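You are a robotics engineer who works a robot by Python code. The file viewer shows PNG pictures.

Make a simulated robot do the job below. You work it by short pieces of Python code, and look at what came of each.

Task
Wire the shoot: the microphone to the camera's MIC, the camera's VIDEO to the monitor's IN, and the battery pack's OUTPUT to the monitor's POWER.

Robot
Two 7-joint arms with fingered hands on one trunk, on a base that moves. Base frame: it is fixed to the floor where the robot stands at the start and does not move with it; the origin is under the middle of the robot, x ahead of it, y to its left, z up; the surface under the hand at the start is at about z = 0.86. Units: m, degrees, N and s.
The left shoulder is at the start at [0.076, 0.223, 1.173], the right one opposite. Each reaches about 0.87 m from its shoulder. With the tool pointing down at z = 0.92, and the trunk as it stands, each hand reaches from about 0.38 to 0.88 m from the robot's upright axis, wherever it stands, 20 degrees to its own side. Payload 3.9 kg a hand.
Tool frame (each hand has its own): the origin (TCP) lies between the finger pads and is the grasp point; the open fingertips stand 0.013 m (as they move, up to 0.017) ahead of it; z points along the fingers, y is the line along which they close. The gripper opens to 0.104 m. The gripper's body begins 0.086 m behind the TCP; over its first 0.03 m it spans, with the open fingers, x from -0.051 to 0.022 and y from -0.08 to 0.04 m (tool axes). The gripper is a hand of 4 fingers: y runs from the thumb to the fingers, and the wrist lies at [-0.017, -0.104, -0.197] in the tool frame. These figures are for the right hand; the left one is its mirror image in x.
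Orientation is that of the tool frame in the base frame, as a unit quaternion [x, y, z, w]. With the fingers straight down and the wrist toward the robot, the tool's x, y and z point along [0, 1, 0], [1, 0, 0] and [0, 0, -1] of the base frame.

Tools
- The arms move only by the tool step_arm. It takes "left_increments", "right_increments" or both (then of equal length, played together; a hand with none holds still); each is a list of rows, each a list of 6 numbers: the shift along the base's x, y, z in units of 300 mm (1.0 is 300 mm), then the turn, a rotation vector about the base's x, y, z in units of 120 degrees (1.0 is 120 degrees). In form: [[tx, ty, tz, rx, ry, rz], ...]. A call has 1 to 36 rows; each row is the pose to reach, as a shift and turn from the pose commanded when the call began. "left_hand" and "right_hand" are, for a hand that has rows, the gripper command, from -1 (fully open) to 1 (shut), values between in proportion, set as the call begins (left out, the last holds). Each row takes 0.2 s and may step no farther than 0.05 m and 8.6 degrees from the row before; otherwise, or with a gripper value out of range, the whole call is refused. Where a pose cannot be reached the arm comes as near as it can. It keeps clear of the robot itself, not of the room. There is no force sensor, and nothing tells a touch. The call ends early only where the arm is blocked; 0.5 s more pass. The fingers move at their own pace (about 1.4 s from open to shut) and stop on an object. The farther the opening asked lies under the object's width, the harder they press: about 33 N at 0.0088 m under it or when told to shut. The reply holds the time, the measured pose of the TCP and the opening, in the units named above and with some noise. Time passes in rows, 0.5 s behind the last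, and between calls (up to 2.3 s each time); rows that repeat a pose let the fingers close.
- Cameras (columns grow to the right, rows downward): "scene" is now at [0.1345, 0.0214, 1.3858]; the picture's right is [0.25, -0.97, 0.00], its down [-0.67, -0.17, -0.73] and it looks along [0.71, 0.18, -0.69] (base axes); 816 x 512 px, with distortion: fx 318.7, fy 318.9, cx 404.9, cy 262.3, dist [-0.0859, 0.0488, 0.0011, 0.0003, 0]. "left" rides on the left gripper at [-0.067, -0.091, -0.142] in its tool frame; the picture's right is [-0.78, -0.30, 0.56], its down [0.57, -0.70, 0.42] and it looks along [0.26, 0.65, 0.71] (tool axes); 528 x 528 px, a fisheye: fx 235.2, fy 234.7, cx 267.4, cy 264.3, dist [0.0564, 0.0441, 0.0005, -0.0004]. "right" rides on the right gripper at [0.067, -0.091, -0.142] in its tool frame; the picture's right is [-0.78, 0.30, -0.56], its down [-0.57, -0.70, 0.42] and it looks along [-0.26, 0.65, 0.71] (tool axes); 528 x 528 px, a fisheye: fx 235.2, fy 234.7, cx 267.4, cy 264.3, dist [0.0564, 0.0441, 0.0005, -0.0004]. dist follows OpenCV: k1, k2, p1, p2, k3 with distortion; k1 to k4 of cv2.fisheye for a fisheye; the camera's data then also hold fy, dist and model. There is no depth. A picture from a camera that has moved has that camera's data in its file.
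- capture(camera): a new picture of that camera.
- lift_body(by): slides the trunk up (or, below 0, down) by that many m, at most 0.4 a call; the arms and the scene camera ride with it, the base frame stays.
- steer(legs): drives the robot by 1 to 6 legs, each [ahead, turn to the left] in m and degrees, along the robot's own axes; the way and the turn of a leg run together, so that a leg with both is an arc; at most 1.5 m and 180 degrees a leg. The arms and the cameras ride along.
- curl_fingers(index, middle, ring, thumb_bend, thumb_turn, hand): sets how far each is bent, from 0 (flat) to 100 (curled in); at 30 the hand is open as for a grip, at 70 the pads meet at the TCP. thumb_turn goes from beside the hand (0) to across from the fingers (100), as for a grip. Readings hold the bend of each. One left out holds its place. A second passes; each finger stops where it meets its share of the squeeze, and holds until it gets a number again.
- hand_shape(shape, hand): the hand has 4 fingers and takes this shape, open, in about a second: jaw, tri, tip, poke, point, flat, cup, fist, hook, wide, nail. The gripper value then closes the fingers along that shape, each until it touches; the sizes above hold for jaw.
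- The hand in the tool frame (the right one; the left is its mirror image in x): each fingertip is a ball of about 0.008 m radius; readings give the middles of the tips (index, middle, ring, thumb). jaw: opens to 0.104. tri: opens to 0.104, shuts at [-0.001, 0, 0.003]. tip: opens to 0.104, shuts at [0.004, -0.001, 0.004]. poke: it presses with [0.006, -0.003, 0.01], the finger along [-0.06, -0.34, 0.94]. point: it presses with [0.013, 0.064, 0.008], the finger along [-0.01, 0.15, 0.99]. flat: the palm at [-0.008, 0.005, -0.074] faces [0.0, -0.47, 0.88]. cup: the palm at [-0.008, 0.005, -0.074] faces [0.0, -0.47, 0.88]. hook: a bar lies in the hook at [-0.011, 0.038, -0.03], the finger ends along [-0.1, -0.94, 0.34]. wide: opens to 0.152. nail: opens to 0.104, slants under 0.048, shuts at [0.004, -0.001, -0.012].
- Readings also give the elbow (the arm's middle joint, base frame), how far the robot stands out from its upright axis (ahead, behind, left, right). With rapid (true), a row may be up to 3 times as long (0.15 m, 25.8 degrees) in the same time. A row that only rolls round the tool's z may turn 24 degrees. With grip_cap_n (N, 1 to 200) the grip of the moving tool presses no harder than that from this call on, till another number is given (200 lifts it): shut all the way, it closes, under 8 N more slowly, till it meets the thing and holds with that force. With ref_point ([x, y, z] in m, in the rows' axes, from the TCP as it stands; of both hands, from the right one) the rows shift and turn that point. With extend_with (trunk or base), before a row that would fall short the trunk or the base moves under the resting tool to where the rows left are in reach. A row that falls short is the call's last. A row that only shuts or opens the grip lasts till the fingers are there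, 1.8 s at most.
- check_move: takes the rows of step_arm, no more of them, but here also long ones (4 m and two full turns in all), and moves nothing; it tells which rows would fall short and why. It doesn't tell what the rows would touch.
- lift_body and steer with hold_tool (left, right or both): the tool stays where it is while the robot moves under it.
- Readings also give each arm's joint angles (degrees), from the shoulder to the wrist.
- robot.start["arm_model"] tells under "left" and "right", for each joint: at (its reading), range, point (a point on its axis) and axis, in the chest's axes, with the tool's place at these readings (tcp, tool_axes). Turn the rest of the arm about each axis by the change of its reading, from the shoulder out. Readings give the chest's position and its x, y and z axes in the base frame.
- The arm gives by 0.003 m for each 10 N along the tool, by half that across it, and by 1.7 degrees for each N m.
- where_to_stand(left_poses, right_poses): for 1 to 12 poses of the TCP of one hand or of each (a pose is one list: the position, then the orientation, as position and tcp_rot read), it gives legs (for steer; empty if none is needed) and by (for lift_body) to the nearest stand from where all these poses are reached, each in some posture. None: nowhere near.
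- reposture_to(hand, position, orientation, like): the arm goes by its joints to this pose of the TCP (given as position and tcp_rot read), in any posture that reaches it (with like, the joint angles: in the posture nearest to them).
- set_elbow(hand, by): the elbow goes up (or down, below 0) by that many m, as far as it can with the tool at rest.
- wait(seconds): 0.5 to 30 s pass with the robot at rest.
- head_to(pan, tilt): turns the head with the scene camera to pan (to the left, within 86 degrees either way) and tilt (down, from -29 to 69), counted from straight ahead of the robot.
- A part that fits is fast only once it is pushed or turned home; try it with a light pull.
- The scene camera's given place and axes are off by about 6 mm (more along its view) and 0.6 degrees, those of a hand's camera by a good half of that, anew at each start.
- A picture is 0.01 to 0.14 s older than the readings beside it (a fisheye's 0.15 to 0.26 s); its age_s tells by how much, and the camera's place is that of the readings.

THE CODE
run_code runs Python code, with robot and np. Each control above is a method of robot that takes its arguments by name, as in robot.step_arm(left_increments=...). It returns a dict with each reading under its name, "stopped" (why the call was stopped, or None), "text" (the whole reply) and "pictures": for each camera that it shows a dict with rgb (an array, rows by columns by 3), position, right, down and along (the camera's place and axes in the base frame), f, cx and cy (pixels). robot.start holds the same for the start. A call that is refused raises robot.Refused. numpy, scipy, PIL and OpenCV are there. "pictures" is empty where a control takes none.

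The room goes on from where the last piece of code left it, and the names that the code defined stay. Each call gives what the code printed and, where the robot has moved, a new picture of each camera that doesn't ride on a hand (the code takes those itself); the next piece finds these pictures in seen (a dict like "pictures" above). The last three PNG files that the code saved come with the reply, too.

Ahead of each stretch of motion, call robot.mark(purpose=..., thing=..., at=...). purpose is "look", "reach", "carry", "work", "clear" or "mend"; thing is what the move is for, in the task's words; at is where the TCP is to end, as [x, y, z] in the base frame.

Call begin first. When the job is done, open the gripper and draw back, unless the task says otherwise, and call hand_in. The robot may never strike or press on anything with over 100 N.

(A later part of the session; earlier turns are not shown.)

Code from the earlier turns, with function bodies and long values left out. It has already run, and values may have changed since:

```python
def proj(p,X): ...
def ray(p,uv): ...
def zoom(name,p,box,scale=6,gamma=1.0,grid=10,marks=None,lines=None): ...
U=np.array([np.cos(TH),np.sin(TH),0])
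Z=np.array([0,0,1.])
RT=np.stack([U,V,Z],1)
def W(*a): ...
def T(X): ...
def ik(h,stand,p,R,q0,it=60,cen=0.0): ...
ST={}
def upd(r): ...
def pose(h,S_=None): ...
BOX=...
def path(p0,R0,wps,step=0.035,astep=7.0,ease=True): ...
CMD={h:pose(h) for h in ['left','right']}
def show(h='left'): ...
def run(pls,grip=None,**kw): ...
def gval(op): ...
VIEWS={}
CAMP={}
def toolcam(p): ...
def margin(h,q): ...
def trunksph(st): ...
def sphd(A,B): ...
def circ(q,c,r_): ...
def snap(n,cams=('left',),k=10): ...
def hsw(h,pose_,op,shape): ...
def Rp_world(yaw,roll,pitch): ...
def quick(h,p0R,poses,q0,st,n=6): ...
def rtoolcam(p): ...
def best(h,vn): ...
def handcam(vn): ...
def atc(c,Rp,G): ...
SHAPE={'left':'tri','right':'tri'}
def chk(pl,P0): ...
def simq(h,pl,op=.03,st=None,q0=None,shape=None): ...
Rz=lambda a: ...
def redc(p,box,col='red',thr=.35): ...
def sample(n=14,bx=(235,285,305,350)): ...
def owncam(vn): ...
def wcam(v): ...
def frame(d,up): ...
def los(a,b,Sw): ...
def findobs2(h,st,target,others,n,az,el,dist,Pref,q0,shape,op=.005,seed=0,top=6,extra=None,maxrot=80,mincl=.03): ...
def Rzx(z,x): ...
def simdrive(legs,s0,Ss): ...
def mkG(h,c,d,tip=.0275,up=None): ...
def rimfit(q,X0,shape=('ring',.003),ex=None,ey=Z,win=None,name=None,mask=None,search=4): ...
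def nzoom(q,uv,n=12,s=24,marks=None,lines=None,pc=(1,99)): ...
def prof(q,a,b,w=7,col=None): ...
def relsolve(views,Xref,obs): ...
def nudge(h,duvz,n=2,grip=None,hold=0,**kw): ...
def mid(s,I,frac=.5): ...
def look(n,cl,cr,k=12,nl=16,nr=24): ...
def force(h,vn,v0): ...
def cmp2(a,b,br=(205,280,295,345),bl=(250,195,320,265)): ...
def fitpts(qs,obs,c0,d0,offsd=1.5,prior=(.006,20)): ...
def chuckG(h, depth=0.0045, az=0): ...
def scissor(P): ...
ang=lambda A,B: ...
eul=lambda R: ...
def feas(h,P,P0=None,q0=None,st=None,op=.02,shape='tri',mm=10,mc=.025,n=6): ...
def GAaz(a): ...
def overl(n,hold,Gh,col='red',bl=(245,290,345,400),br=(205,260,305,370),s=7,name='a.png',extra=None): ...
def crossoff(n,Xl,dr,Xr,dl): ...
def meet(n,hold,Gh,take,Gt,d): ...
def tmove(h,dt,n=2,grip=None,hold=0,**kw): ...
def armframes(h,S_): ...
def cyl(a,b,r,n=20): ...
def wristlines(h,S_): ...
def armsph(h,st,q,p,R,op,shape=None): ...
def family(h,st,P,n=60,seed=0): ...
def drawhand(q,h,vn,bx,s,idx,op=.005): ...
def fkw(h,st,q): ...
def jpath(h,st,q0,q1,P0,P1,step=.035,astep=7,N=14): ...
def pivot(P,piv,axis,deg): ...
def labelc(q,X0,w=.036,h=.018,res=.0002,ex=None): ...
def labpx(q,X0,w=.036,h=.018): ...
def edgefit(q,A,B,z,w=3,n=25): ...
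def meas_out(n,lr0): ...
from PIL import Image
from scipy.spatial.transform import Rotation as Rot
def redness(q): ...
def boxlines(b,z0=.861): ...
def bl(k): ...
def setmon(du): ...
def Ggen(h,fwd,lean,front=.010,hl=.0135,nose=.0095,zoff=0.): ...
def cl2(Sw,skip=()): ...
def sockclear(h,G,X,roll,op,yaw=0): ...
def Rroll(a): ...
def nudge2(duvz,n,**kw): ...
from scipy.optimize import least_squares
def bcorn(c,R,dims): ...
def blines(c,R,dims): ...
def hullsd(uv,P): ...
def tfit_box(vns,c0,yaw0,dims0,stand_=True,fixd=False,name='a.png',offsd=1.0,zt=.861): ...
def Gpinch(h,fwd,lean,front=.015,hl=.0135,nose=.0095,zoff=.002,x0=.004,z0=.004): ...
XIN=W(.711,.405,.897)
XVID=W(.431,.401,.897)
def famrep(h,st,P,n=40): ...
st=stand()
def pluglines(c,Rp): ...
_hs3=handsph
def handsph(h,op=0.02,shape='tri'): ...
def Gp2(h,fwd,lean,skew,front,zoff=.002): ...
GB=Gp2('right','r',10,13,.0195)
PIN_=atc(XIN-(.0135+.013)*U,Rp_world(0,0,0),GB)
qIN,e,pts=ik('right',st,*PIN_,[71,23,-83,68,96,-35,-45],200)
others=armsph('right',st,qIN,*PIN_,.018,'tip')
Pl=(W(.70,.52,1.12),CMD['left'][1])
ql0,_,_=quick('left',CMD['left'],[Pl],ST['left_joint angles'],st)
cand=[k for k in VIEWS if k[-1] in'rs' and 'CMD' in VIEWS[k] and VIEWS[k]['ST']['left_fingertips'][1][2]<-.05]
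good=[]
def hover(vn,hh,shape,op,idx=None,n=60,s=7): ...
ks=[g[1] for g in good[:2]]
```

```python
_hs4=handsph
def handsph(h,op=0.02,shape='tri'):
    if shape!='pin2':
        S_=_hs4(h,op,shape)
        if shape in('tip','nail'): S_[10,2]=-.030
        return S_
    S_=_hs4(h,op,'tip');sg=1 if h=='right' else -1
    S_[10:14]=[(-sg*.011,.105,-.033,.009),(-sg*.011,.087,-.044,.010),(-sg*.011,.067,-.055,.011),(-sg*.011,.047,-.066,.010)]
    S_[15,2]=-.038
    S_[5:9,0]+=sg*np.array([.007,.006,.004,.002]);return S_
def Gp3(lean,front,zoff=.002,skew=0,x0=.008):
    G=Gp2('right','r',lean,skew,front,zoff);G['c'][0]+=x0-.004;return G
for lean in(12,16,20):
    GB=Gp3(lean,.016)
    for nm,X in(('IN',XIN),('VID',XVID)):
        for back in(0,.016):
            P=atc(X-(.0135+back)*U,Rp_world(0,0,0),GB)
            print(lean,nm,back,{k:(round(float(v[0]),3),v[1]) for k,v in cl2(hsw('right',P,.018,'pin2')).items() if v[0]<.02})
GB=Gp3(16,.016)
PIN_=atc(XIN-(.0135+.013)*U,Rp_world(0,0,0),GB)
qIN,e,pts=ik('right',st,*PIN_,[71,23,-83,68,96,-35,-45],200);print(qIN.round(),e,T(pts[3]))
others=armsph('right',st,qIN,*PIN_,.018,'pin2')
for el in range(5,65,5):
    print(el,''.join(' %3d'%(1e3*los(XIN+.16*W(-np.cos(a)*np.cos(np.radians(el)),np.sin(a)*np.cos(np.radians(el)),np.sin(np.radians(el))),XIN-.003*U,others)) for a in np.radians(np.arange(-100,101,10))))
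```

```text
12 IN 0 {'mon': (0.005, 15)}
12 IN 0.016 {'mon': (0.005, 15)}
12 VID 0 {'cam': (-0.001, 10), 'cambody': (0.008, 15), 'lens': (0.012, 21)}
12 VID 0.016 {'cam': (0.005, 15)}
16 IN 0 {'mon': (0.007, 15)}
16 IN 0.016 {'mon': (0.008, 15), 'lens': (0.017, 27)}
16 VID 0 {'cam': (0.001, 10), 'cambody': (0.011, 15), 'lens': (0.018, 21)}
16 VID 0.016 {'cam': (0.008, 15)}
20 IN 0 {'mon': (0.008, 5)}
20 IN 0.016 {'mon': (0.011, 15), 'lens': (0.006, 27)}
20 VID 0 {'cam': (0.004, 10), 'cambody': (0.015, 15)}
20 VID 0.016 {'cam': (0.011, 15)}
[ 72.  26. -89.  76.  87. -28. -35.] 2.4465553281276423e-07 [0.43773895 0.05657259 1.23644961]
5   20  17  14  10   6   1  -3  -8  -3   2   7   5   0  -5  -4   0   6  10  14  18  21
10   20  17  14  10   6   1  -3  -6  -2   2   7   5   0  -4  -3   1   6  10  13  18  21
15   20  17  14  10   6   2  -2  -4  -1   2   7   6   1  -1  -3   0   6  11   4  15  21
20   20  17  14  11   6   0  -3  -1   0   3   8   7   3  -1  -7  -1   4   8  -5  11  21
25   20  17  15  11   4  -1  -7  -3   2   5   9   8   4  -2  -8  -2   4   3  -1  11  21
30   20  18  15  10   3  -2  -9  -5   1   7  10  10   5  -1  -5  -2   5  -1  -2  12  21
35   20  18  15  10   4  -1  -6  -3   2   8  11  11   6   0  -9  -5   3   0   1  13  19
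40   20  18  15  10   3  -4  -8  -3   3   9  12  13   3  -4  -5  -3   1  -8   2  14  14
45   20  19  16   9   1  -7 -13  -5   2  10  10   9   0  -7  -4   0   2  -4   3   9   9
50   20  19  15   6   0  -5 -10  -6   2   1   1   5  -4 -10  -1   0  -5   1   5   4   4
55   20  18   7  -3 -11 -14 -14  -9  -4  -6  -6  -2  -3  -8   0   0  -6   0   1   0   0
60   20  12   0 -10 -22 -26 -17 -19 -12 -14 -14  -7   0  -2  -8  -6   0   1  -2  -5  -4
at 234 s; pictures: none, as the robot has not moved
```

```python
import time;t0=time.time()
obsA=findobs2('left',st,XIN,others,40000,(60,74),(12,32),(.12,.26),Pl,ql0,'tri',op=.03,maxrot=150,mincl=.018,top=8);print(time.time()-t0)
obsB=findobs2('left',st,XIN,others,20000,(84,92),(20,45),(.12,.26),Pl,ql0,'tri',op=.03,maxrot=150,mincl=.018,top=8);print(time.time()-t0)
```

```text
0
4.105549335479736
0
6.077535390853882
at 234 s; pictures: none, as the robot has not moved
```

```python
from collections import Counter
def boxhit2(a,b):
    P=T(np.linspace(a,b,60))
    for k,bx in BOX.items():
        if ((P>np.array(bx[0::2]))&(P<np.array(bx[1::2]))).all(1).any(): return True
    return False
def findobs3(h,st,target,others,n,az,el,dist,Pref,q0,shape='tri',op=.03,seed=0,top=6,mincl=.02,rad=205,back=.016,wrot=.0005,extra=None,wel=0.):
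    rs=np.random.RandomState(seed);out=[];own=handsph(h,op,shape)[:-2];own=own[own[:,2]>-.16];cnt=Counter()
    tc=(toolcam if h=='left' else rtoolcam)(VIEWS['29'+h[0]]);TS=trunksph(st)
    for i in range(n):
        a,e,D=np.radians(rs.uniform(*az)),np.radians(rs.uniform(*el)),rs.uniform(*dist)
        dv=W(-np.cos(a)*np.cos(e),np.sin(a)*np.cos(e),np.sin(e));C=target+D*dv;tg=target-.003*U
        if los(C,tg,others)<.002 or (back and los(C,tg-back*U+.003*U,others)<0): cnt['los']+=1;continue
        if boxhit2(C,tg): cnt['boxlos']+=1;continue
        for j in range(12):
            r_,ph=rad*np.sqrt(rs.rand()),rs.uniform(0,2*np.pi);uv=np.array([267+r_*np.cos(ph),264+r_*np.sin(ph)]);d=ray(tc,uv).reshape(3);d/=np.linalg.norm(d)
            if los(tc['position']+.03*d,tc['position']+D*d,own)<.012: cnt['own']+=1;continue
            ax=np.cross(d,-dv);R=Rot.from_rotvec(dv*rs.uniform(-np.pi,np.pi)).as_matrix()@Rot.from_rotvec(ax/np.linalg.norm(ax)*np.arccos(np.clip(-d@dv,-1,1))).as_matrix();p=C-R@CAMP[h]
            if extra and not extra(p,R): cnt['extra']+=1;continue
            Hs=hsw(h,(p,R),op,shape);c=cl2(Hs);k=min(c,key=lambda k:c[k][0])
            if c[k][0]<mincl: cnt[k]+=1;continue
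            if sphd(Hs,others)<mincl or sphd(Hs,TS)<.04: cnt['others']+=1;continue
            q,em,mm=quick(h,Pref,[(p,R)],q0,st,4)
            if em>2e-3 or margin(h,q)<10: cnt['ik']+=1;continue
            As=armsph(h,st,q,p,R,op,shape)
            if min(v[0] for v in cl2(As).values())<mincl or sphd(As,others)<mincl: cnt['arm']+=1;continue
            out.append((D+wel*np.degrees(e)+wrot*np.degrees(Rot.from_matrix(R@Pref[1].T).magnitude()),p,R,q,D,np.degrees(a),np.degrees(e),uv))
    out.sort(key=lambda o:o[0]);print(len(out),dict(cnt))
    for o in out[:top]: print('tcp',T(o[1]).round(3),'z',T(o[2][:,2]).round(2),'x',T(o[2][:,0]).round(2),'q',o[3].round(),'D %.3f az %.0f el %.0f'%o[4:7],o[7].round(),'rot %.0f'%np.degrees(Rot.from_matrix(o[2]@Pref[1].T).magnitude()))
    return out
t0=time.time()
obsA=findobs3('left',st,XIN,others,2500,(58,74),(10,32),(.12,.3),Pl,ql0,top=8,back=.010);print(time.time()-t0)
obsB=findobs3('left',st,XIN,others,1000,(84,92),(20,45),(.12,.3),Pl,ql0,top=8,back=.010);print(time.time()-t0)
```

```text
348 {'own': 7970, 'cam': 3610, 'table': 4186, 'mic': 2808, 'los': 500, 'cambody': 1633, 'mon': 685, 'screen': 613, 'others': 713, 'mictop': 1407, 'arm': 6, 'ik': 20, 'camhandle': 1}
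tcp [0.727 0.449 1.029] z [ 0.58 -0.81 -0.1 ] x [0.66 0.38 0.65] q [ 40.  30. -49.  34.  -2.  88.  12.] D 0.189 az 69 el 11 [461. 319.] rot 119
tcp [0.715 0.454 1.042] z [ 0.71 -0.71 -0.05] x [0.35 0.29 0.89] q [ 28.  35. -34.  55. -20.  75.  -2.] D 0.206 az 71 el 14 [458. 252.] rot 132
tcp [0.704 0.437 1.056] z [ 0.73 -0.68  0.03] x [0.14 0.19 0.97] q [ 24.  34. -27.  63. -32.  71.  -9.] D 0.202 az 72 el 20 [463. 219.] rot 142
tcp [0.724 0.472 1.063] z [ 0.93 -0.22  0.29] x [-0.27  0.12  0.96] q [  42.   62.  -69.   79. -136.  -50.  112.] D 0.203 az 66 el 16 [382. 102.] rot 143
tcp [0.724 0.435 1.034] z [ 0.5  -0.78 -0.38] x [0.72 0.13 0.68] q [ 51.  48. -79.  55.  13.  73.  11.] D 0.217 az 72 el 24 [441. 321.] rot 119
tcp [0.71  0.458 1.044] z [ 0.87 -0.48 -0.07] x [0.22 0.27 0.94] q [ 14.  31. -19.  74. -37.  55.  -0.] D 0.215 az 61 el 17 [443. 224.] rot 128
tcp [0.726 0.46  1.038] z [ 0.44 -0.82 -0.36] x [0.89 0.36 0.27] q [ 43.  48. -71.  57.  21.  70.  30.] D 0.232 az 62 el 23 [430. 387.] rot 97
tcp [0.688 0.46  1.037] z [ 0.55 -0.84 -0.01] x [0.43 0.27 0.86] q [ 34.  35. -43.  43. -15.  92.  -2.] D 0.213 az 72 el 10 [462. 305.] rot 137
19.545204639434814
199 {'own': 3775, 'cambody': 164, 'mic': 1395, 'mictop': 2348, 'screen': 508, 'cam': 972, 'others': 516, 'table': 1215, 'mon': 270, 'ik': 37, 'los': 50, 'arm': 1}
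tcp [0.638 0.457 1.059] z [ 0.17 -0.64  0.75] x [-0.92  0.16  0.35] q [ 24.  33. -13.  65. 142. -92. 106.] D 0.217 az 89 el 23 [304.  81.] rot 157
tcp [0.704 0.441 1.059] z [ 0.61 -0.78  0.14] x [-0.15  0.06  0.99] q [ 30.  35. -29.  54. -37.  82. -25.] D 0.216 az 86 el 23 [420. 170.] rot 163
tcp [0.666 0.464 1.08 ] z [ 0.39 -0.58  0.71] x [-0.81  0.16  0.57] q [ 21.  31.  -7.  69. 142. -86. 124.] D 0.220 az 88 el 21 [320.  67.] rot 171
tcp [0.66  0.581 0.918] z [-0.14 -0.71 -0.69] x [-0.92  0.34 -0.17] q [ 40.  64. -55.  92.  80. -66. 100.] D 0.278 az 90 el 44 [442. 346.] rot 73
tcp [0.629 0.518 0.942] z [-0.37 -0.88 -0.31] x [-0.79  0.47 -0.38] q [ 39.  61. -50.  84. 111. -64.  66.] D 0.277 az 84 el 45 [359. 233.] rot 74
tcp [0.651 0.418 1.064] z [ 0.41 -0.91  0.06] x [-0.35 -0.09  0.93] q [ 38.  54. -38.  81. 146. -76. 162.] D 0.226 az 84 el 34 [445. 186.] rot 178
tcp [0.704 0.435 1.076] z [ 0.61 -0.7   0.37] x [-0.56 -0.05  0.83] q [ 22.  24.  -8.  63. -59.  79. -41.] D 0.226 az 88 el 29 [347. 106.] rot 179
tcp [0.649 0.524 0.925] z [ 0.05 -0.86 -0.51] x [-1.   -0.02 -0.06] q [ 36.  63. -50.  97.  85. -63. 123.] D 0.268 az 88 el 43 [383. 336.] rot 97
29.136947870254517
at 234 s; pictures: none, as the robot has not moved
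```

```python
def lst(obs,Pref,n=10,key=None,f=lambda o:True):
    L=[o for o in obs if f(o)];rot=lambda o:np.degrees(Rot.from_matrix(o[2]@Pref[1].T).magnitude())
    L.sort(key=key or (lambda o:o[4]+.0012*rot(o)))
    for i,o in enumerate(L[:n]): print(i,'tcp',T(o[1]).round(3),'z',T(o[2][:,2]).round(2),'x',T(o[2][:,0]).round(2),'q',o[3].round(),'D %.3f az %.0f el %.0f'%o[4:7],o[7].round(),'rot %.0f'%rot(o))
    return L
LA=lst(obsA,Pl,f=lambda o:o[3][5]<0);print()
obsC=findobs3('left',st,XIN,others,2500,(-8,12),(35,55),(.2,.32),Pl,ql0,top=0,back=0);LC=lst(obsC,Pl,6,f=lambda o:o[3][5]<0)
qs=VIEWS['82s'];d=qs['position']-XIN;print(T(qs['position']),los(qs['position'],XIN-.003*U,others),los(qs['position'],XIN-.012*U,others))
```

```text
0 tcp [0.724 0.472 1.063] z [ 0.93 -0.22  0.29] x [-0.27  0.12  0.96] q [  42.   62.  -69.   79. -136.  -50.  112.] D 0.203 az 66 el 16 [382. 102.] rot 143
1 tcp [0.728 0.505 1.056] z [0.95 0.04 0.3 ] x [-0.3   0.01  0.95] q [  40.   64.  -72.   83. -113.  -48.   87.] D 0.217 az 61 el 13 [327.  79.] rot 139
2 tcp [0.685 0.453 1.043] z [ 0.03 -0.88 -0.47] x [ 0.99  0.1  -0.14] q [ 33.  31.  -8.  59. 132. -83. -81.] D 0.275 az 62 el 31 [327. 436.] rot 91
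3 tcp [0.694 0.475 1.034] z [ 0.1  -0.91 -0.39] x [ 0.98  0.16 -0.14] q [ 33.  29.  -2.  54. 132. -85. -85.] D 0.277 az 63 el 26 [342. 425.] rot 90
4 tcp [0.687 0.463 1.036] z [-0.02 -0.91 -0.41] x [ 0.98  0.07 -0.21] q [ 36.  29.  -5.  50. 132. -88. -81.] D 0.277 az 64 el 28 [318. 433.] rot 91
5 tcp [0.681 0.468 1.039] z [-0.06 -0.96 -0.28] x [ 0.95  0.03 -0.32] q [ 35.  26.   0.  46. 133. -92. -76.] D 0.277 az 63 el 26 [297. 449.] rot 92
6 tcp [0.662 0.446 1.041] z [ 0.03 -0.89 -0.46] x [ 1.   -0.01  0.07] q [ 33.  31.  -8.  60. 132. -90. -92.] D 0.269 az 62 el 27 [331. 447.] rot 102
7 tcp [0.715 0.509 1.001] z [ 0.3  -0.72 -0.62] x [0.95 0.31 0.1 ] q [ 30.  39. -12.  63. 130. -71. -94.] D 0.291 az 65 el 23 [369. 332.] rot 85
8 tcp [0.724 0.473 1.073] z [ 0.91 -0.14  0.38] x [-0.39 -0.08  0.92] q [  44.   64.  -71.   83. -126.  -45.   91.] D 0.213 az 66 el 20 [335.  77.] rot 151
9 tcp [0.708 0.497 1.053] z [ 0.9  -0.05  0.43] x [-0.44 -0.03  0.9 ] q [  41.   63.  -75.   80. -120.  -55.   85.] D 0.220 az 63 el 10 [322.  93.] rot 148

112 {'own': 5201, 'lens': 2318, 'camhandle': 2205, 'cambody': 4132, 'boxlos': 718, 'los': 539, 'cam': 317, 'others': 453, 'mon': 47, 'screen': 33, 'arm': 23, 'bat': 57, 'table': 10, 'ik': 3, 'bathandle': 2, 'mictop': 3}
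0 tcp [0.689 0.532 0.996] z [ 0.07  0.59 -0.81] x [0.41 0.72 0.56] q [ 59.  59. -78. 108.  31. -74.  38.] D 0.242 az 12 el 53 [356. 157.] rot 57
1 tcp [0.639 0.512 0.999] z [ 0.23  0.01 -0.97] x [-0.03  1.    0.  ] q [ 33.  70. -62. 124.   8. -60.  85.] D 0.294 az 10 el 48 [383. 256.] rot 21
2 tcp [0.621 0.515 0.981] z [-0.13  0.26 -0.96] x [0.22 0.95 0.22] q [ 50.  66. -69. 119.  41. -72.  57.] D 0.283 az 8 el 52 [325. 184.] rot 33
3 tcp [0.616 0.568 0.988] z [-0.35  0.63 -0.7 ] x [0.39 0.77 0.5 ] q [ 62.  58. -78. 108.  52. -93.  39.] D 0.255 az 12 el 53 [289.  80.] rot 61
4 tcp [0.639 0.51  1.038] z [ 0.37  0.24 -0.9 ] x [-0.12  0.97  0.21] q [ 40.  67. -69. 127.  -3. -78.  86.] D 0.297 az 1 el 48 [422. 266.] rot 36
5 tcp [0.631 0.515 1.041] z [ 0.12  0.7  -0.7 ] x [0.04 0.7  0.71] q [  66.   57.  -89.  120.   18. -100.   65.] D 0.271 az -8 el 45 [395. 157.] rot 60
[0.20394882 0.34279645 1.5084    ] 0.0021079295953893885 0.008121171396557558
at 234 s; pictures: none, as the robot has not moved
```

```python
b1=tfit_box(['82s','73r','78r','82r'],(0.6815,-0.1115),-104,(.027,.020,.011),fixd=True,name='a.png')
b2=tfit_box(['82s','73r','78r','82r'],(0.646,-0.096),-109,(.027,.020,.011),fixd=True,name=None)
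GB=Gp3(16,.016)
Ph=atc(b1[0]+Z*.075,Rp_world(b1[1],0,0),GB)
qh,e,pts=ik('right',st,*Ph,[31,63,-57,83,27,-49,61],200);print(qh.round(),e,T(pts[3]),T(Ph[0]))
def jsim(h,q0,q1,shape,op,n=16):
    w={};tr=[]
    for s in np.linspace(0,1,n):
        q=np.array(q0)*(1-s)+np.array(q1)*s;o=fkw(h,st,q);p,R=o[0],o[1];tr.append(T(p))
        for k,(d,j) in cl2(armsph(h,st,q,p,R,op,shape)).items():
            if d<w.get(k,(9,))[0]: w[k]=(round(float(d),3),round(s,2),j)
    print({k:v for k,v in w.items() if v[0]<.05});print(np.array(tr)[::2].round(2).tolist())
p,R=CMD['right']
for P0 in[(p+Z*.04,R),(W(.72,.16,1.125),R),(W(.68,.08,1.10),Rroll(25))]:
    q0,_,_=quick('right',CMD['right'],[P0],ST['right_joint angles'],st);print(q0.round());jsim('right',q0,qh,'tri',.045)
```

```text
c [ 0.6811 -0.1093  0.871 ] yaw -102.8 dims [27. 20. 11.] off [ 1.8  0.   0.2  0.4 -0.1  0.5 -0.1 -1.2]
c [ 0.6452 -0.0944  0.871 ] yaw -109.6 dims [27. 20. 11.] off [ 1.7 -0.1  0.2  0.2 -0.1  0.3 -0.1 -1.5]
[ 33.  73. -55.  98.  31. -58.  58.] 4.062699901175152e-06 [ 0.26527021 -0.16039995  1.23293063] [ 0.68114849 -0.11361241  0.95356951]
[  80.   48.  -70.   68. -102.   52. -136.]
{'screen': (0.017, np.float64(0.0), 10)}
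[[0.79, 0.26, 1.12], [0.78, 0.31, 1.16], [0.8, 0.3, 1.22], [0.84, 0.23, 1.25], [0.86, 0.13, 1.23], [0.85, 0.03, 1.17], [0.81, -0.05, 1.08], [0.73, -0.1, 0.99]]
[  73.   71.  -68.   89.  -98.   50. -137.]
{'screen': (0.046, np.float64(0.07), 0)}
[[0.72, 0.16, 1.13], [0.72, 0.22, 1.17], [0.75, 0.23, 1.22], [0.79, 0.18, 1.26], [0.82, 0.09, 1.24], [0.82, 0.0, 1.18], [0.79, -0.07, 1.09], [0.72, -0.1, 0.99]]
[  54.   85.  -61.   94.  -78.   36. -156.]
{}
[[0.68, 0.08, 1.1], [0.71, 0.12, 1.16], [0.76, 0.11, 1.21], [0.79, 0.06, 1.23], [0.81, -0.01, 1.2], [0.8, -0.07, 1.14], [0.76, -0.11, 1.06], [0.71, -0.12, 0.99]]
at 234 s; pictures: a.png
```

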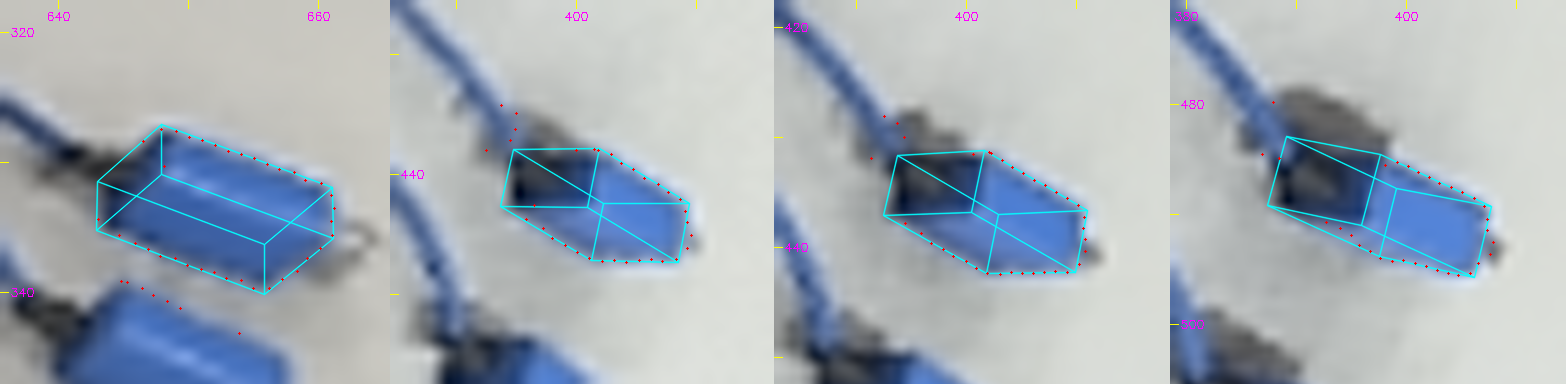

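```python
pls={}
for h,tg in(('left',W(.70,.53,1.14)),('right',W(.72,.16,1.125))):
    p,R=CMD[h];up=-R[:,2]
    pls[h]=[(p,R)]*2+path(p,R,[(p+.04*up,R),(tg,R)],step=.03)
    simq(h,pls[h],op=.045)
robot.mark(purpose='clear',thing='monitor',at=list(pls['right'][-1][0]))
run(pls,{'left':gval(.045),'right':gval(.045)})
snap('83',('scene','left'),k=4)
Ph=atc(b1[0]+Z*.07,Rp_world(b1[1],0,0),GB)
robot.mark(purpose='reach',thing='blue video plug',at=list(Ph[0]))
try:
    r=upd(robot.reposture_to(hand='right',position=[float(x) for x in Ph[0]],orientation=[float(x) for x in Rot.from_matrix(Ph[1]).as_quat()],like=[float(x) for x in qh]))
    CMD['right']=Ph;show('right');print([l for l in r['text'].split('\n') if not l.startswith(('time_s','left_','right_','trunk tr','robot x','stands','chest','head pan'))])
except robot.Refused as e: print('refused',e)
snap('84',('right','scene'),k=8)
zoom('a.png',VIEWS['84r'],(130,230,400,500),4,.6);
```

```text
left 10 rows err 0.0000 margin 29 q [ 52.  77. -49. 115.  66. -57.  60.] elbow [0.3  0.79 1.3 ] {'screen': (0.009, 2, 5)}
right 10 rows err 0.0001 margin 35 q [  72.   71.  -68.   89.  -98.   50. -137.] elbow [ 0.35 -0.12  1.33] {'screen': (0.01, 1, 16)}
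left t 238.7 uvz [0.7014 0.5306 1.1404] err mm [1.4 0.6 0.4] rot err [0.02 0.01 0.05] open 0.0454 q [52.0, 76.6, -48.8, 113.7, 66.3, -57.2, 59.1] elbow [0.3  0.79 1.3 ] chest z 1.3044
right t 238.7 uvz [0.7231 0.1611 1.1244] err mm [ 3.1  1.1 -0.6] rot err [ 0.08 -0.07 -0.05] open 0.046 q [72.2, 69.3, -67.5, 88.0, -98.7, 50.1, -137.2] elbow [ 0.35 -0.12  1.33] chest z 1.3044
["left joints allow a turn about the tool's z of: [140.0, -160.0]", "right joints allow a turn about the tool's z of: [130.0, -20.0]"]
right t 242.7 uvz [ 0.682  -0.1137  0.9488] err mm [ 0.9 -0.1  0.2] rot err [0.19 0.1  0.13] open 0.0458 q [31.0, 70.0, -52.0, 95.8, 30.0, -58.2, 56.2] elbow [ 0.26 -0.16  1.22] chest z 1.3048
[]
at 243 s; pictures: scene, a.png
```

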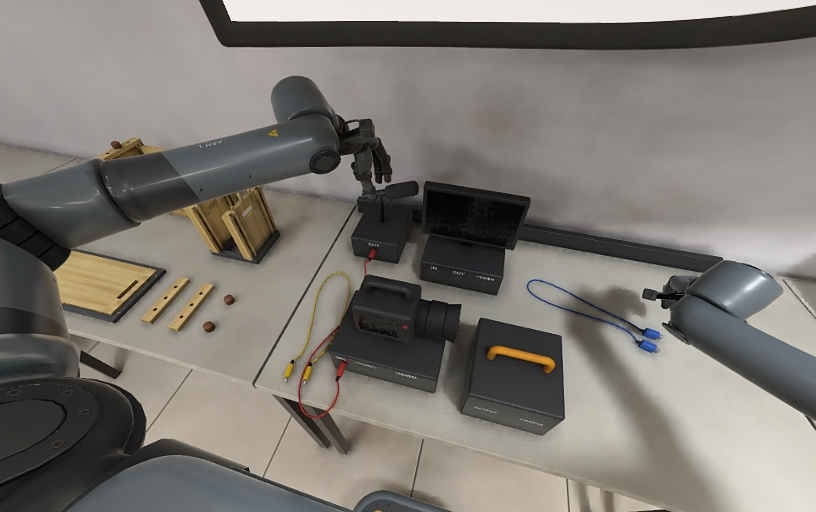

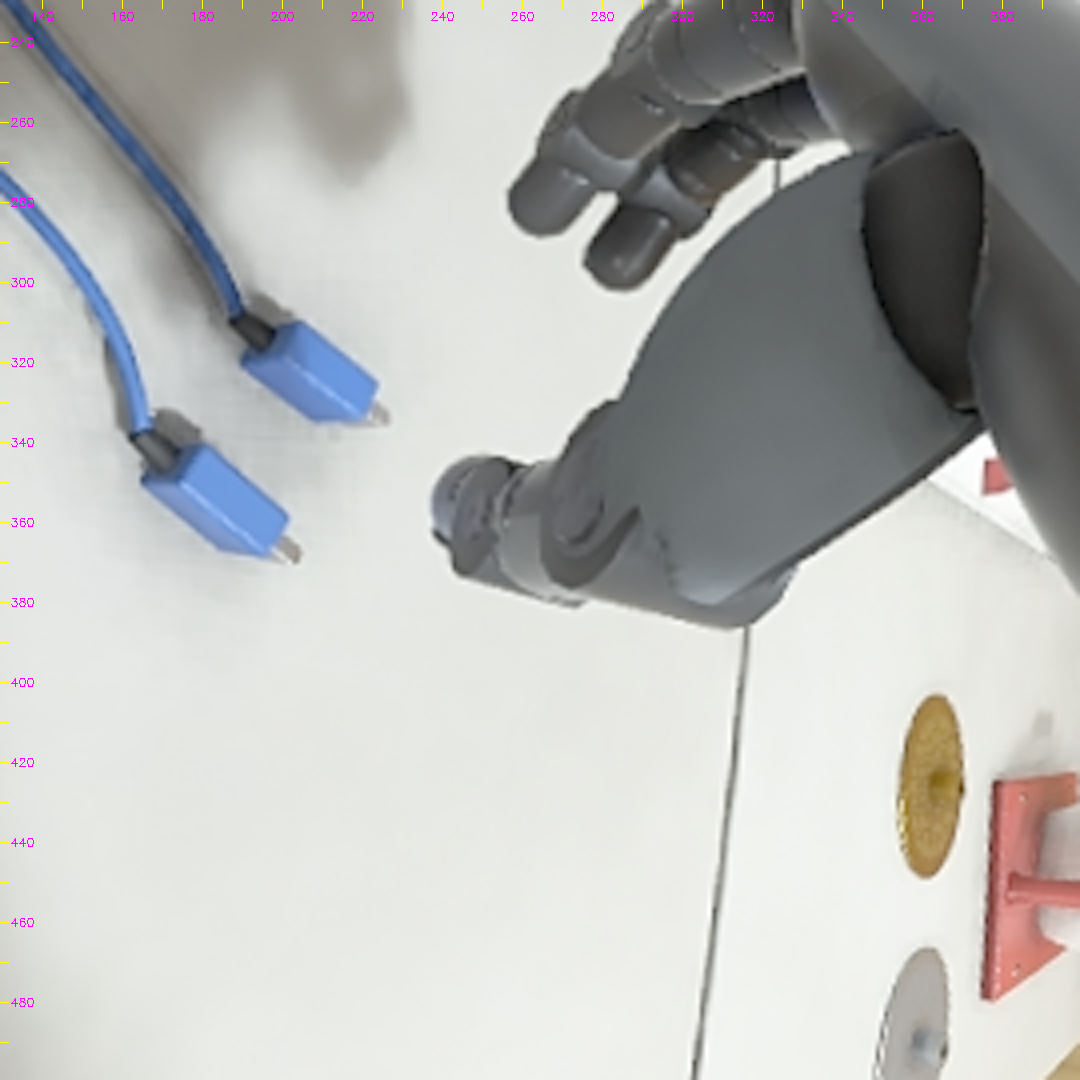

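```python
b1f=tfit_box(['84r','84s'],(0.6811,-0.1093),-103,(.027,.020,.011),name='a.png',offsd=.5)
b2f=tfit_box(['84r','84s'],(0.6452,-0.0944),-109,(.027,.020,.011),name=None,offsd=.5)
b1=tfit_box(['84r'],(0.6811,-0.1093),-103,(.027,.020,.011),name=None,offsd=.01,fixd=True)
b2=tfit_box(['84r'],(0.6452,-0.0944),-109,(.027,.020,.011),name=None,offsd=.01,fixd=True)
print({k:v for k,v in ST.items() if k.startswith('right')})
print(r['text'])
Image.fromarray(np.hstack([nzoom(VIEWS['84r'],(208,323),n=24,s=17,pc=(.2,99.8)),nzoom(VIEWS['84r'],(184,354),n=24,s=17,pc=(.2,99.8))])).save('b.png')
```

```text
c [ 0.6822 -0.1145  0.871 ] yaw -102.9 dims [26.4 20.  10.7] off [ 0.   0.  -0.5 -0. ]
c [ 0.6482 -0.0947  0.871 ] yaw -109.2 dims [36.6 20.1 11. ] off [ 0.1  0.1 -0.5  0.1]
c [ 0.6822 -0.1143  0.871 ] yaw -102.6 dims [27. 20. 11.] off [-0. -0.]
c [ 0.6467 -0.0993  0.871 ] yaw -109.5 dims [27. 20. 11.] off [-0.  0.]
{'right_position': [0.6328, -0.2786, 0.9488], 'right_tcp_rot': [0.844, 0.518, -0.118, 0.071], 'right_opening': 0.0458, 'right_shape': 'tri', 'right_bend': [53.0, 53.0, 95.0, 52.0, 100.0], 'right_fingertips': [[0.009, 0.03, 0.0039], [-0.0106, 0.0297, 0.0039], [-0.0296, -0.0071, -0.0544], [-0.0006, -0.0308, 0.0031]], 'right_joint angles': [31.0, 70.0, -52.0, 95.8, 30.0, -58.2, 56.2], 'right_elbow': [0.2173, -0.2174, 1.2218], "right joints allow a turn about the tool's z of": [130.0, -20.0]}
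time_s: 242.7
left_position: [0.8107, 0.3408, 1.1414]
left_tcp_rot: [0.783, 0.609, -0.102, 0.08]
left_opening: 0.0454
left_shape: tri
left_bend: [53.0, 52.0, 95.0, 52.0, 100.0]
left_fingertips: [[-0.0101, 0.0299, 0.0042], [0.0109, 0.0312, 0.0043], [0.0303, -0.0074, -0.054], [0.0, -0.0313, 0.0027]]
left_joint angles: [52.8, 77.1, -50.0, 113.9, 66.4, -56.5, 59.4]
left_elbow: [0.4912, 0.6928, 1.3021]
right_position: [0.6328, -0.2786, 0.9488]
right_tcp_rot: [0.844, 0.518, -0.118, 0.071]
right_opening: 0.0458
right_shape: tri
right_bend: [53.0, 53.0, 95.0, 52.0, 100.0]
right_fingertips: [[0.009, 0.03, 0.0039], [-0.0106, 0.0297, 0.0039], [-0.0296, -0.0071, -0.0544], [-0.0006, -0.0308, 0.0031]]
right_joint angles: [31.0, 70.0, -52.0, 95.8, 30.0, -58.2, 56.2]
right_elbow: [0.2173, -0.2174, 1.2218]
trunk travel left (down, up): [-0.756, 0.184]
robot x, y, heading: [0.146, 0.2936, -15.1]
stands out: [0.695, 0.241, 0.542, 0.544]
chest position: [0.1467, 0.2931, 1.3048]
chest axes: [[0.9669, -0.2551, -0.0002], [0.2551, 0.9669, 0.0], [0.0002, -0.0001, 1.0]]
head pan, tilt: [16.0, 48.1]
at 243 s; pictures: a.png, b.png
```

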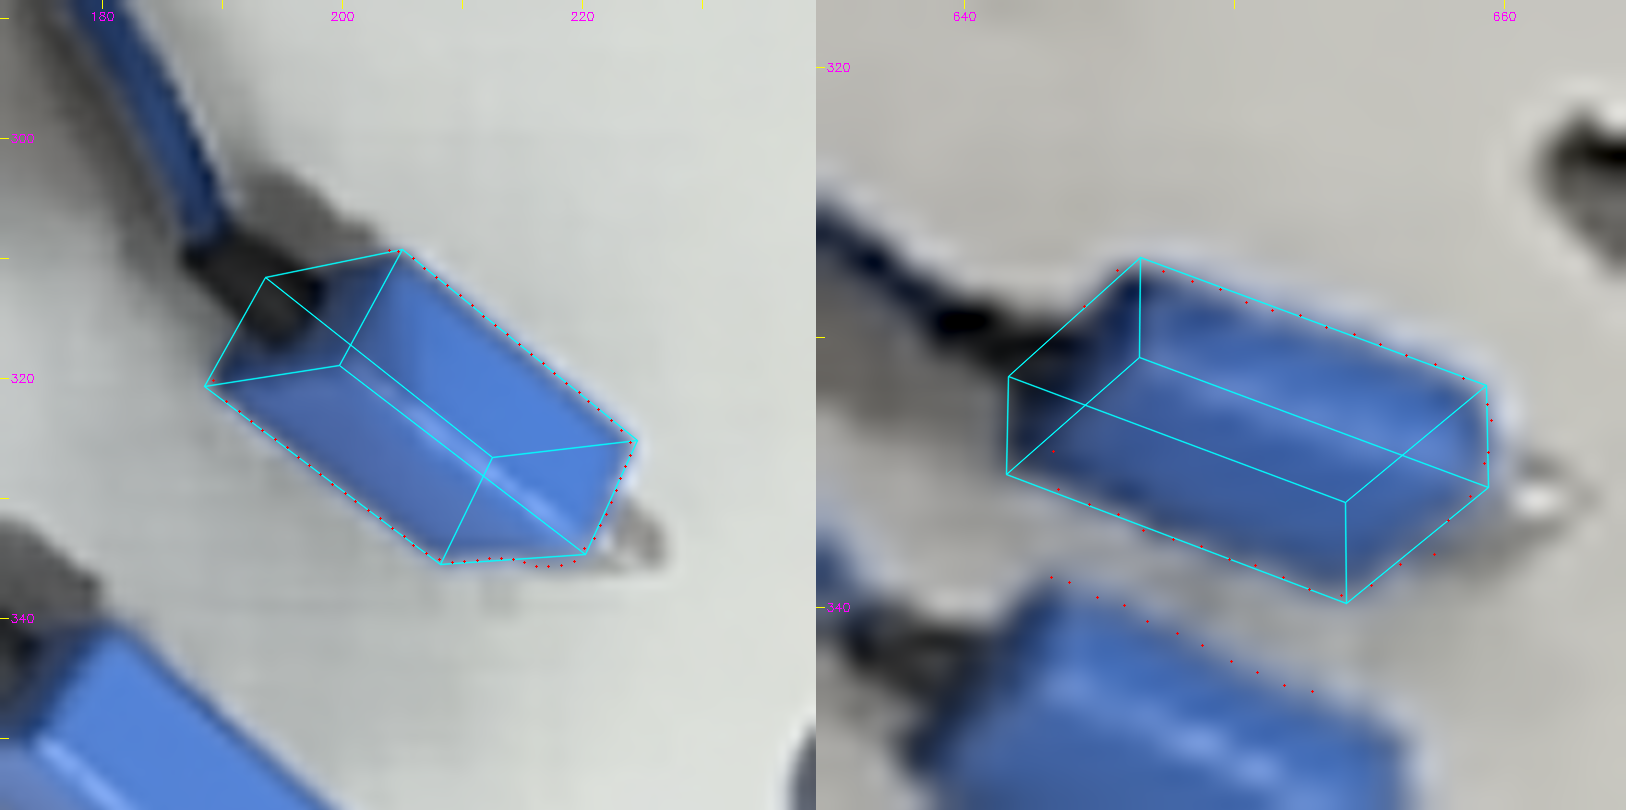

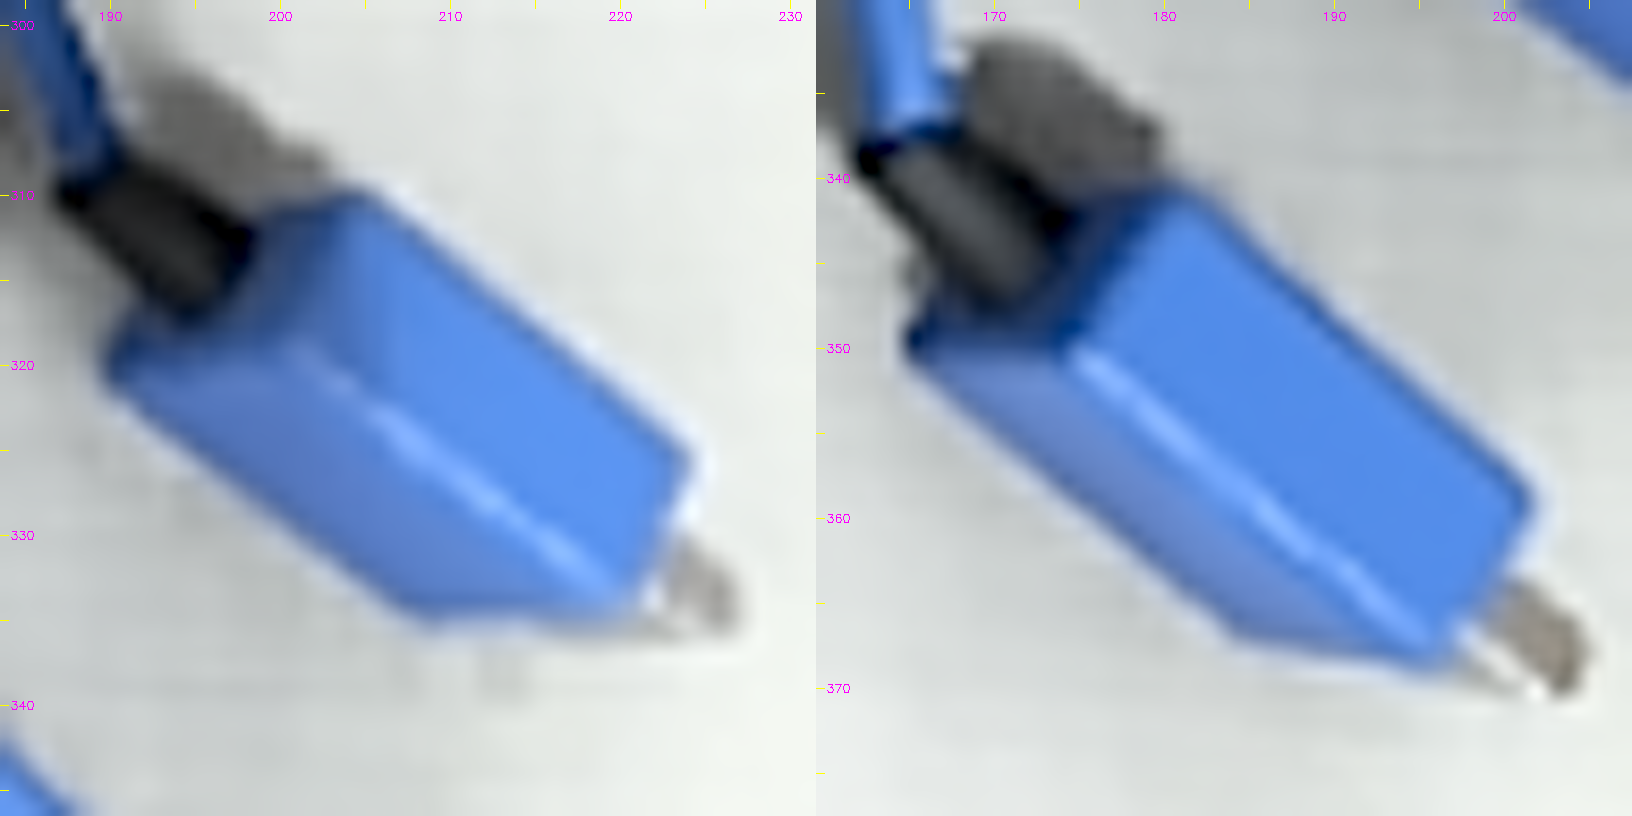

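```python
def curl(h,**kw):
    r=upd(robot.curl_fingers(hand=h,**kw));print('t',ST['time_s'],ST[h+'_shape'],ST[h+'_bend'],ST[h+'_fingertips'],ST[h+'_opening'],[l for l in r['text'].split('\n') if not l.startswith(('time_s','left','right','trunk tr','robot x','stands','chest','head pan'))]);return r
curl('right',index=56,middle=0,ring=100,thumb_bend=55,thumb_turn=93)
SHAPE['right']='pin2'
snap('85',('right',),k=6)
q=owncam('85r');S_=handsph('right',.036,'pin2')
zoom('a.png',q,(130,130,420,420),3,.6,lines=[circ(q,np.array(x),.008) for x in ST['right_fingertips']]);
```

```text
t 243.9 fingers [56.0, 15.0, 100.0, 49.0, 94.0] [[0.0097, 0.0265, 0.0037], [-0.0107, 0.0847, -0.0065], [-0.0307, -0.0091, -0.0606], [0.0101, -0.0291, 0.004]] 0.0404 []
at 244 s; pictures: scene, a.png
```

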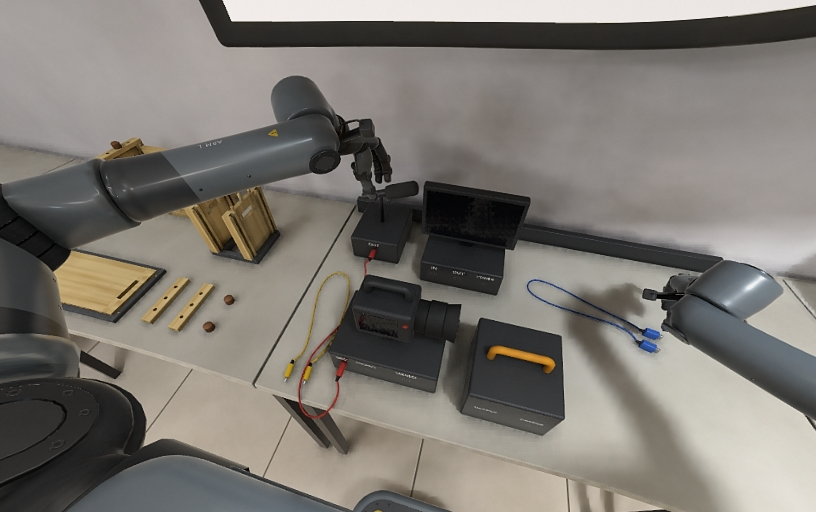

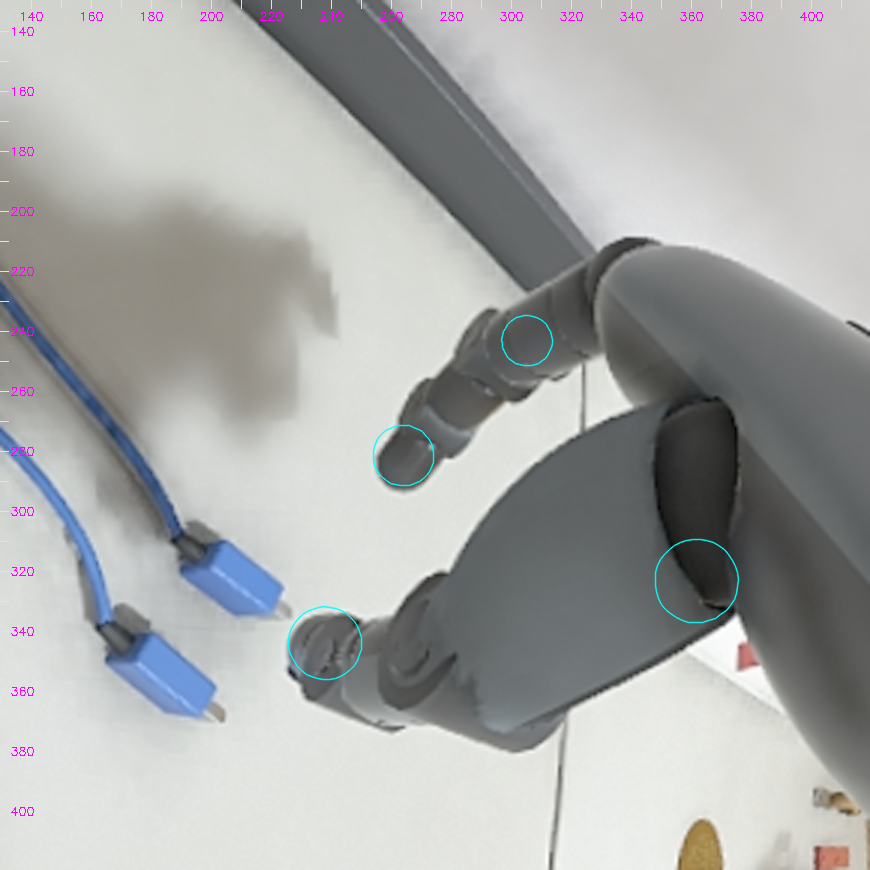

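```python
p,R=CMD['right'];th=np.array([.0101,-.0291,.004])
Rp=Rp_world(b1[1],0,0);d_,n_=Rp[:,0],Rp[:,1];print(T(n_),T(R[:,1]))
c0=b1[0]*[1,1,0]+Z*.861-.0025*d_
def at_th(n,z): return (c0+n*1e-3*n_+z*1e-3*Z-R@th,R)
pl=path(p,R,[at_th(-17.5,40),at_th(-17,16)],step=.025)+[at_th(-13,16.3),at_th(-8.5,19),at_th(-4,21),at_th(0,22)]
print(len(pl),chk(pl,CMD['right']))
robot.mark(purpose='work',thing='blue video plug (tip it flat)',at=list(pl[-1][0]))
run({'right':pl})
snap('86',('right','scene'),k=8);print(ST['right_bend'],ST['right_fingertips'])
q=owncam('86r')
zoom('a.png',q,(170,230,330,390),6,.7,lines=[circ(q,np.array(x),.008) for x in ST['right_fingertips']]);
```

```text
[ 0.97607118 -0.21745128  0.        ] [ 0.97526831 -0.22102427  0.        ]
9 (np.float64(0.02), np.float64(0.0))
right t 246.1 uvz [ 0.7087 -0.1249  0.8896] err mm [-0.5  1.7 -0. ] rot err [0.11 0.02 0.14] open 0.0404 q [33.1, 60.0, -54.9, 79.8, 26.6, -51.1, 53.5] elbow [ 0.29 -0.13  1.19] chest z 1.3048
["right joints allow a turn about the tool's z of: [90.0, -80.0]"]
[56.0, 0.0, 100.0, 60.0, 94.0] [[0.0097, 0.0265, 0.0037], [-0.0111, 0.1056, -0.019], [-0.0307, -0.0091, -0.0606], [0.0101, -0.0291, 0.004]]
at 246 s; pictures: scene, a.png
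```

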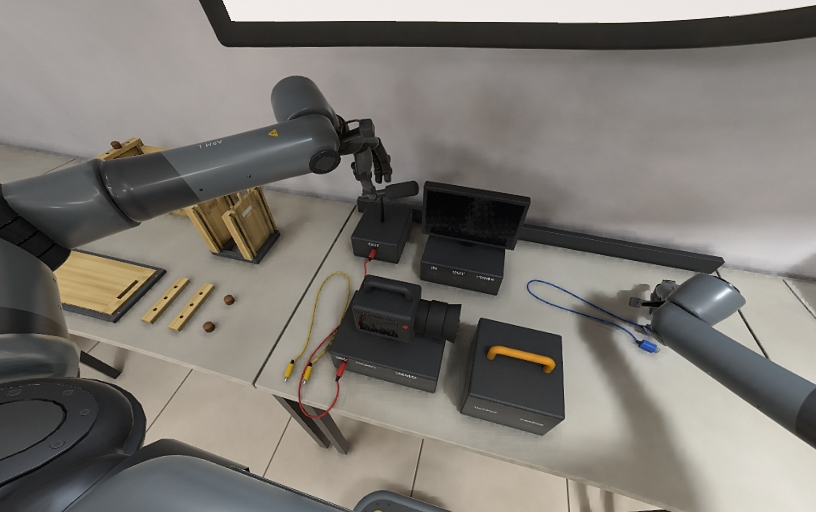

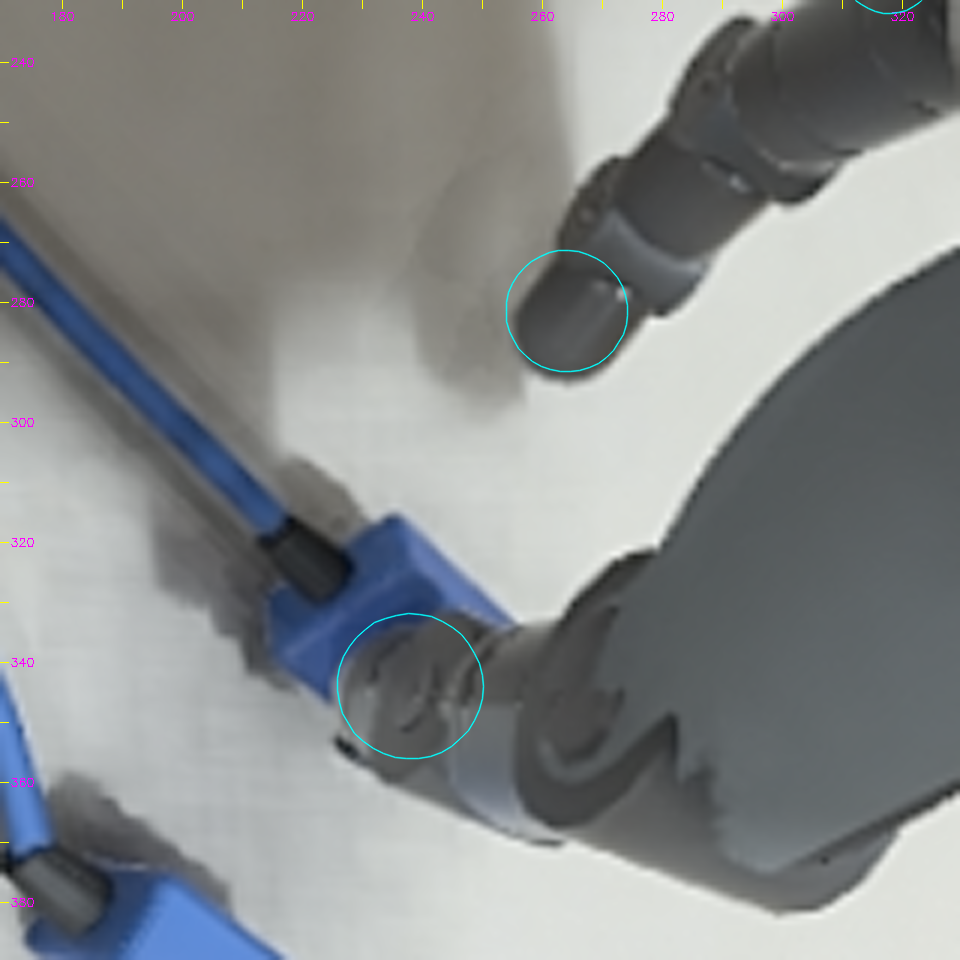

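```python
DB=np.array([.0264,.020,.0108])
def cfit(q,obs,c0,R0,prior=(.005,30),table=None):
    """obs: list of (signs(3), uv)"""
    def m(x): return c0+x[:3],Rot.from_rotvec(np.radians(x[3:])).as_matrix()@R0
    def f(x):
        c,R=m(x);r=[x[:3]/prior[0],x[3:]/prior[1]]
        for s,uv in obs: r.append((proj(q,c+R@(np.array(s)*DB/2))[0]-uv)/.6)
        if table is not None: r.append([(bcorn(c,R,DB)[:,2].min()-table)/.0007])
        return np.concatenate(r)
    o=least_squares(f,np.zeros(6),x_scale=[1e-3]*3+[1]*3);c,R=m(o.x)
    e=Rot.from_matrix(RT.T@R).as_euler('ZYX',degrees=True);print('c',T(c).round(4),'yaw,roll,pitch',np.round([e[0],-e[2],-e[1]],1),'res',(o.fun[6:]*.6).round(1));return c,R
q=handcam('86r')
# plug frame: x forward, y width, z thickness; after tipping +y points away from the robot and z up
R0=Rp_world(b1[1],-45,0);print(T(R0[:,1]).round(2),T(R0[:,2]).round(2))
c,Rb=cfit(q,[((-1,1,-1),(235.5,315.5)),((-1,1,1),(240.5,324.5)),((-1,-1,1),(215.5,337.5)),((-1,-1,-1),(214,328.5)),((.5,1,1),(253,335.5))],b1[0]+.008*n_,R0,table=.861)
t,R=best('right','86r');print('thumb in plug frame',(Rb.T@(t+R@th-c)*1e3).round(1),T(t+R@th))
zoom('a.png',q,(195,295,275,375),11,.8,lines=[proj(q,l) for l in blines(c,Rb,DB)]);
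```

```text
[ 0.69 -0.15  0.71] [-0.69  0.15  0.71]
c [ 0.6913 -0.1165  0.8734] yaw,roll,pitch [-97.  -53.4 -12.1] res [ 0.4 -2.5 -0.7 -0.2  0.2  2.  -1.  -0.8  1.6  1.5 -1.2]
thumb in plug frame [-6.2  1.6 12.9] [ 0.68244557 -0.1112009   0.88351455]
at 246 s; pictures: a.png
```

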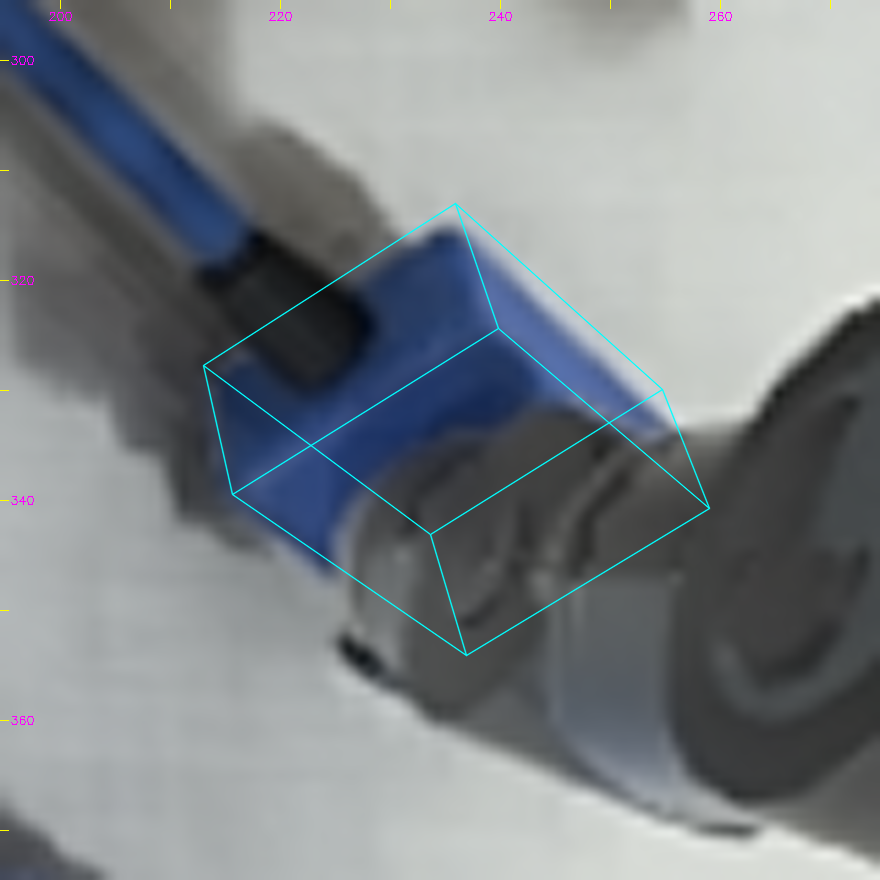

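```python
p,R=CMD['right']
pl=[at_th(5,23),at_th(10,22.5),at_th(15,21),at_th(18,19),at_th(18,19)]
run({'right':pl})
snap('87',('right',),k=6)
pl=[at_th(16,22.5),at_th(6,24),at_th(-6,24),at_th(-12.5,22)]
run({'right':pl})
snap('88',('right','scene'),k=8)
Image.fromarray(np.hstack([zoom(None,owncam(v),(185,260,305,380),7,.7) for v in('87r','88r')])).save('a.png')
```

```text
right t 247.6 uvz [ 0.7267 -0.1291  0.8865] err mm [-0.1  1.5 -0.1] rot err [0.11 0.02 0.14] open 0.0415 q [35.7, 57.0, -55.5, 73.8, 27.9, -49.5, 51.0] elbow [ 0.3  -0.12  1.18] chest z 1.3048
["right joints allow a turn about the tool's z of: [80.0, -70.0]"]
right t 249.4 uvz [ 0.6979 -0.1248  0.8902] err mm [ 0.9 -0.8  0.6] rot err [ 0.03 -0.07  0.16] open 0.0409 q [31.7, 62.7, -55.5, 83.7, 26.0, -51.5, 56.0] elbow [ 0.28 -0.14  1.19] chest z 1.3037
["right joints allow a turn about the tool's z of: [90.0, -90.0]"]
at 249 s; pictures: scene, a.png
```

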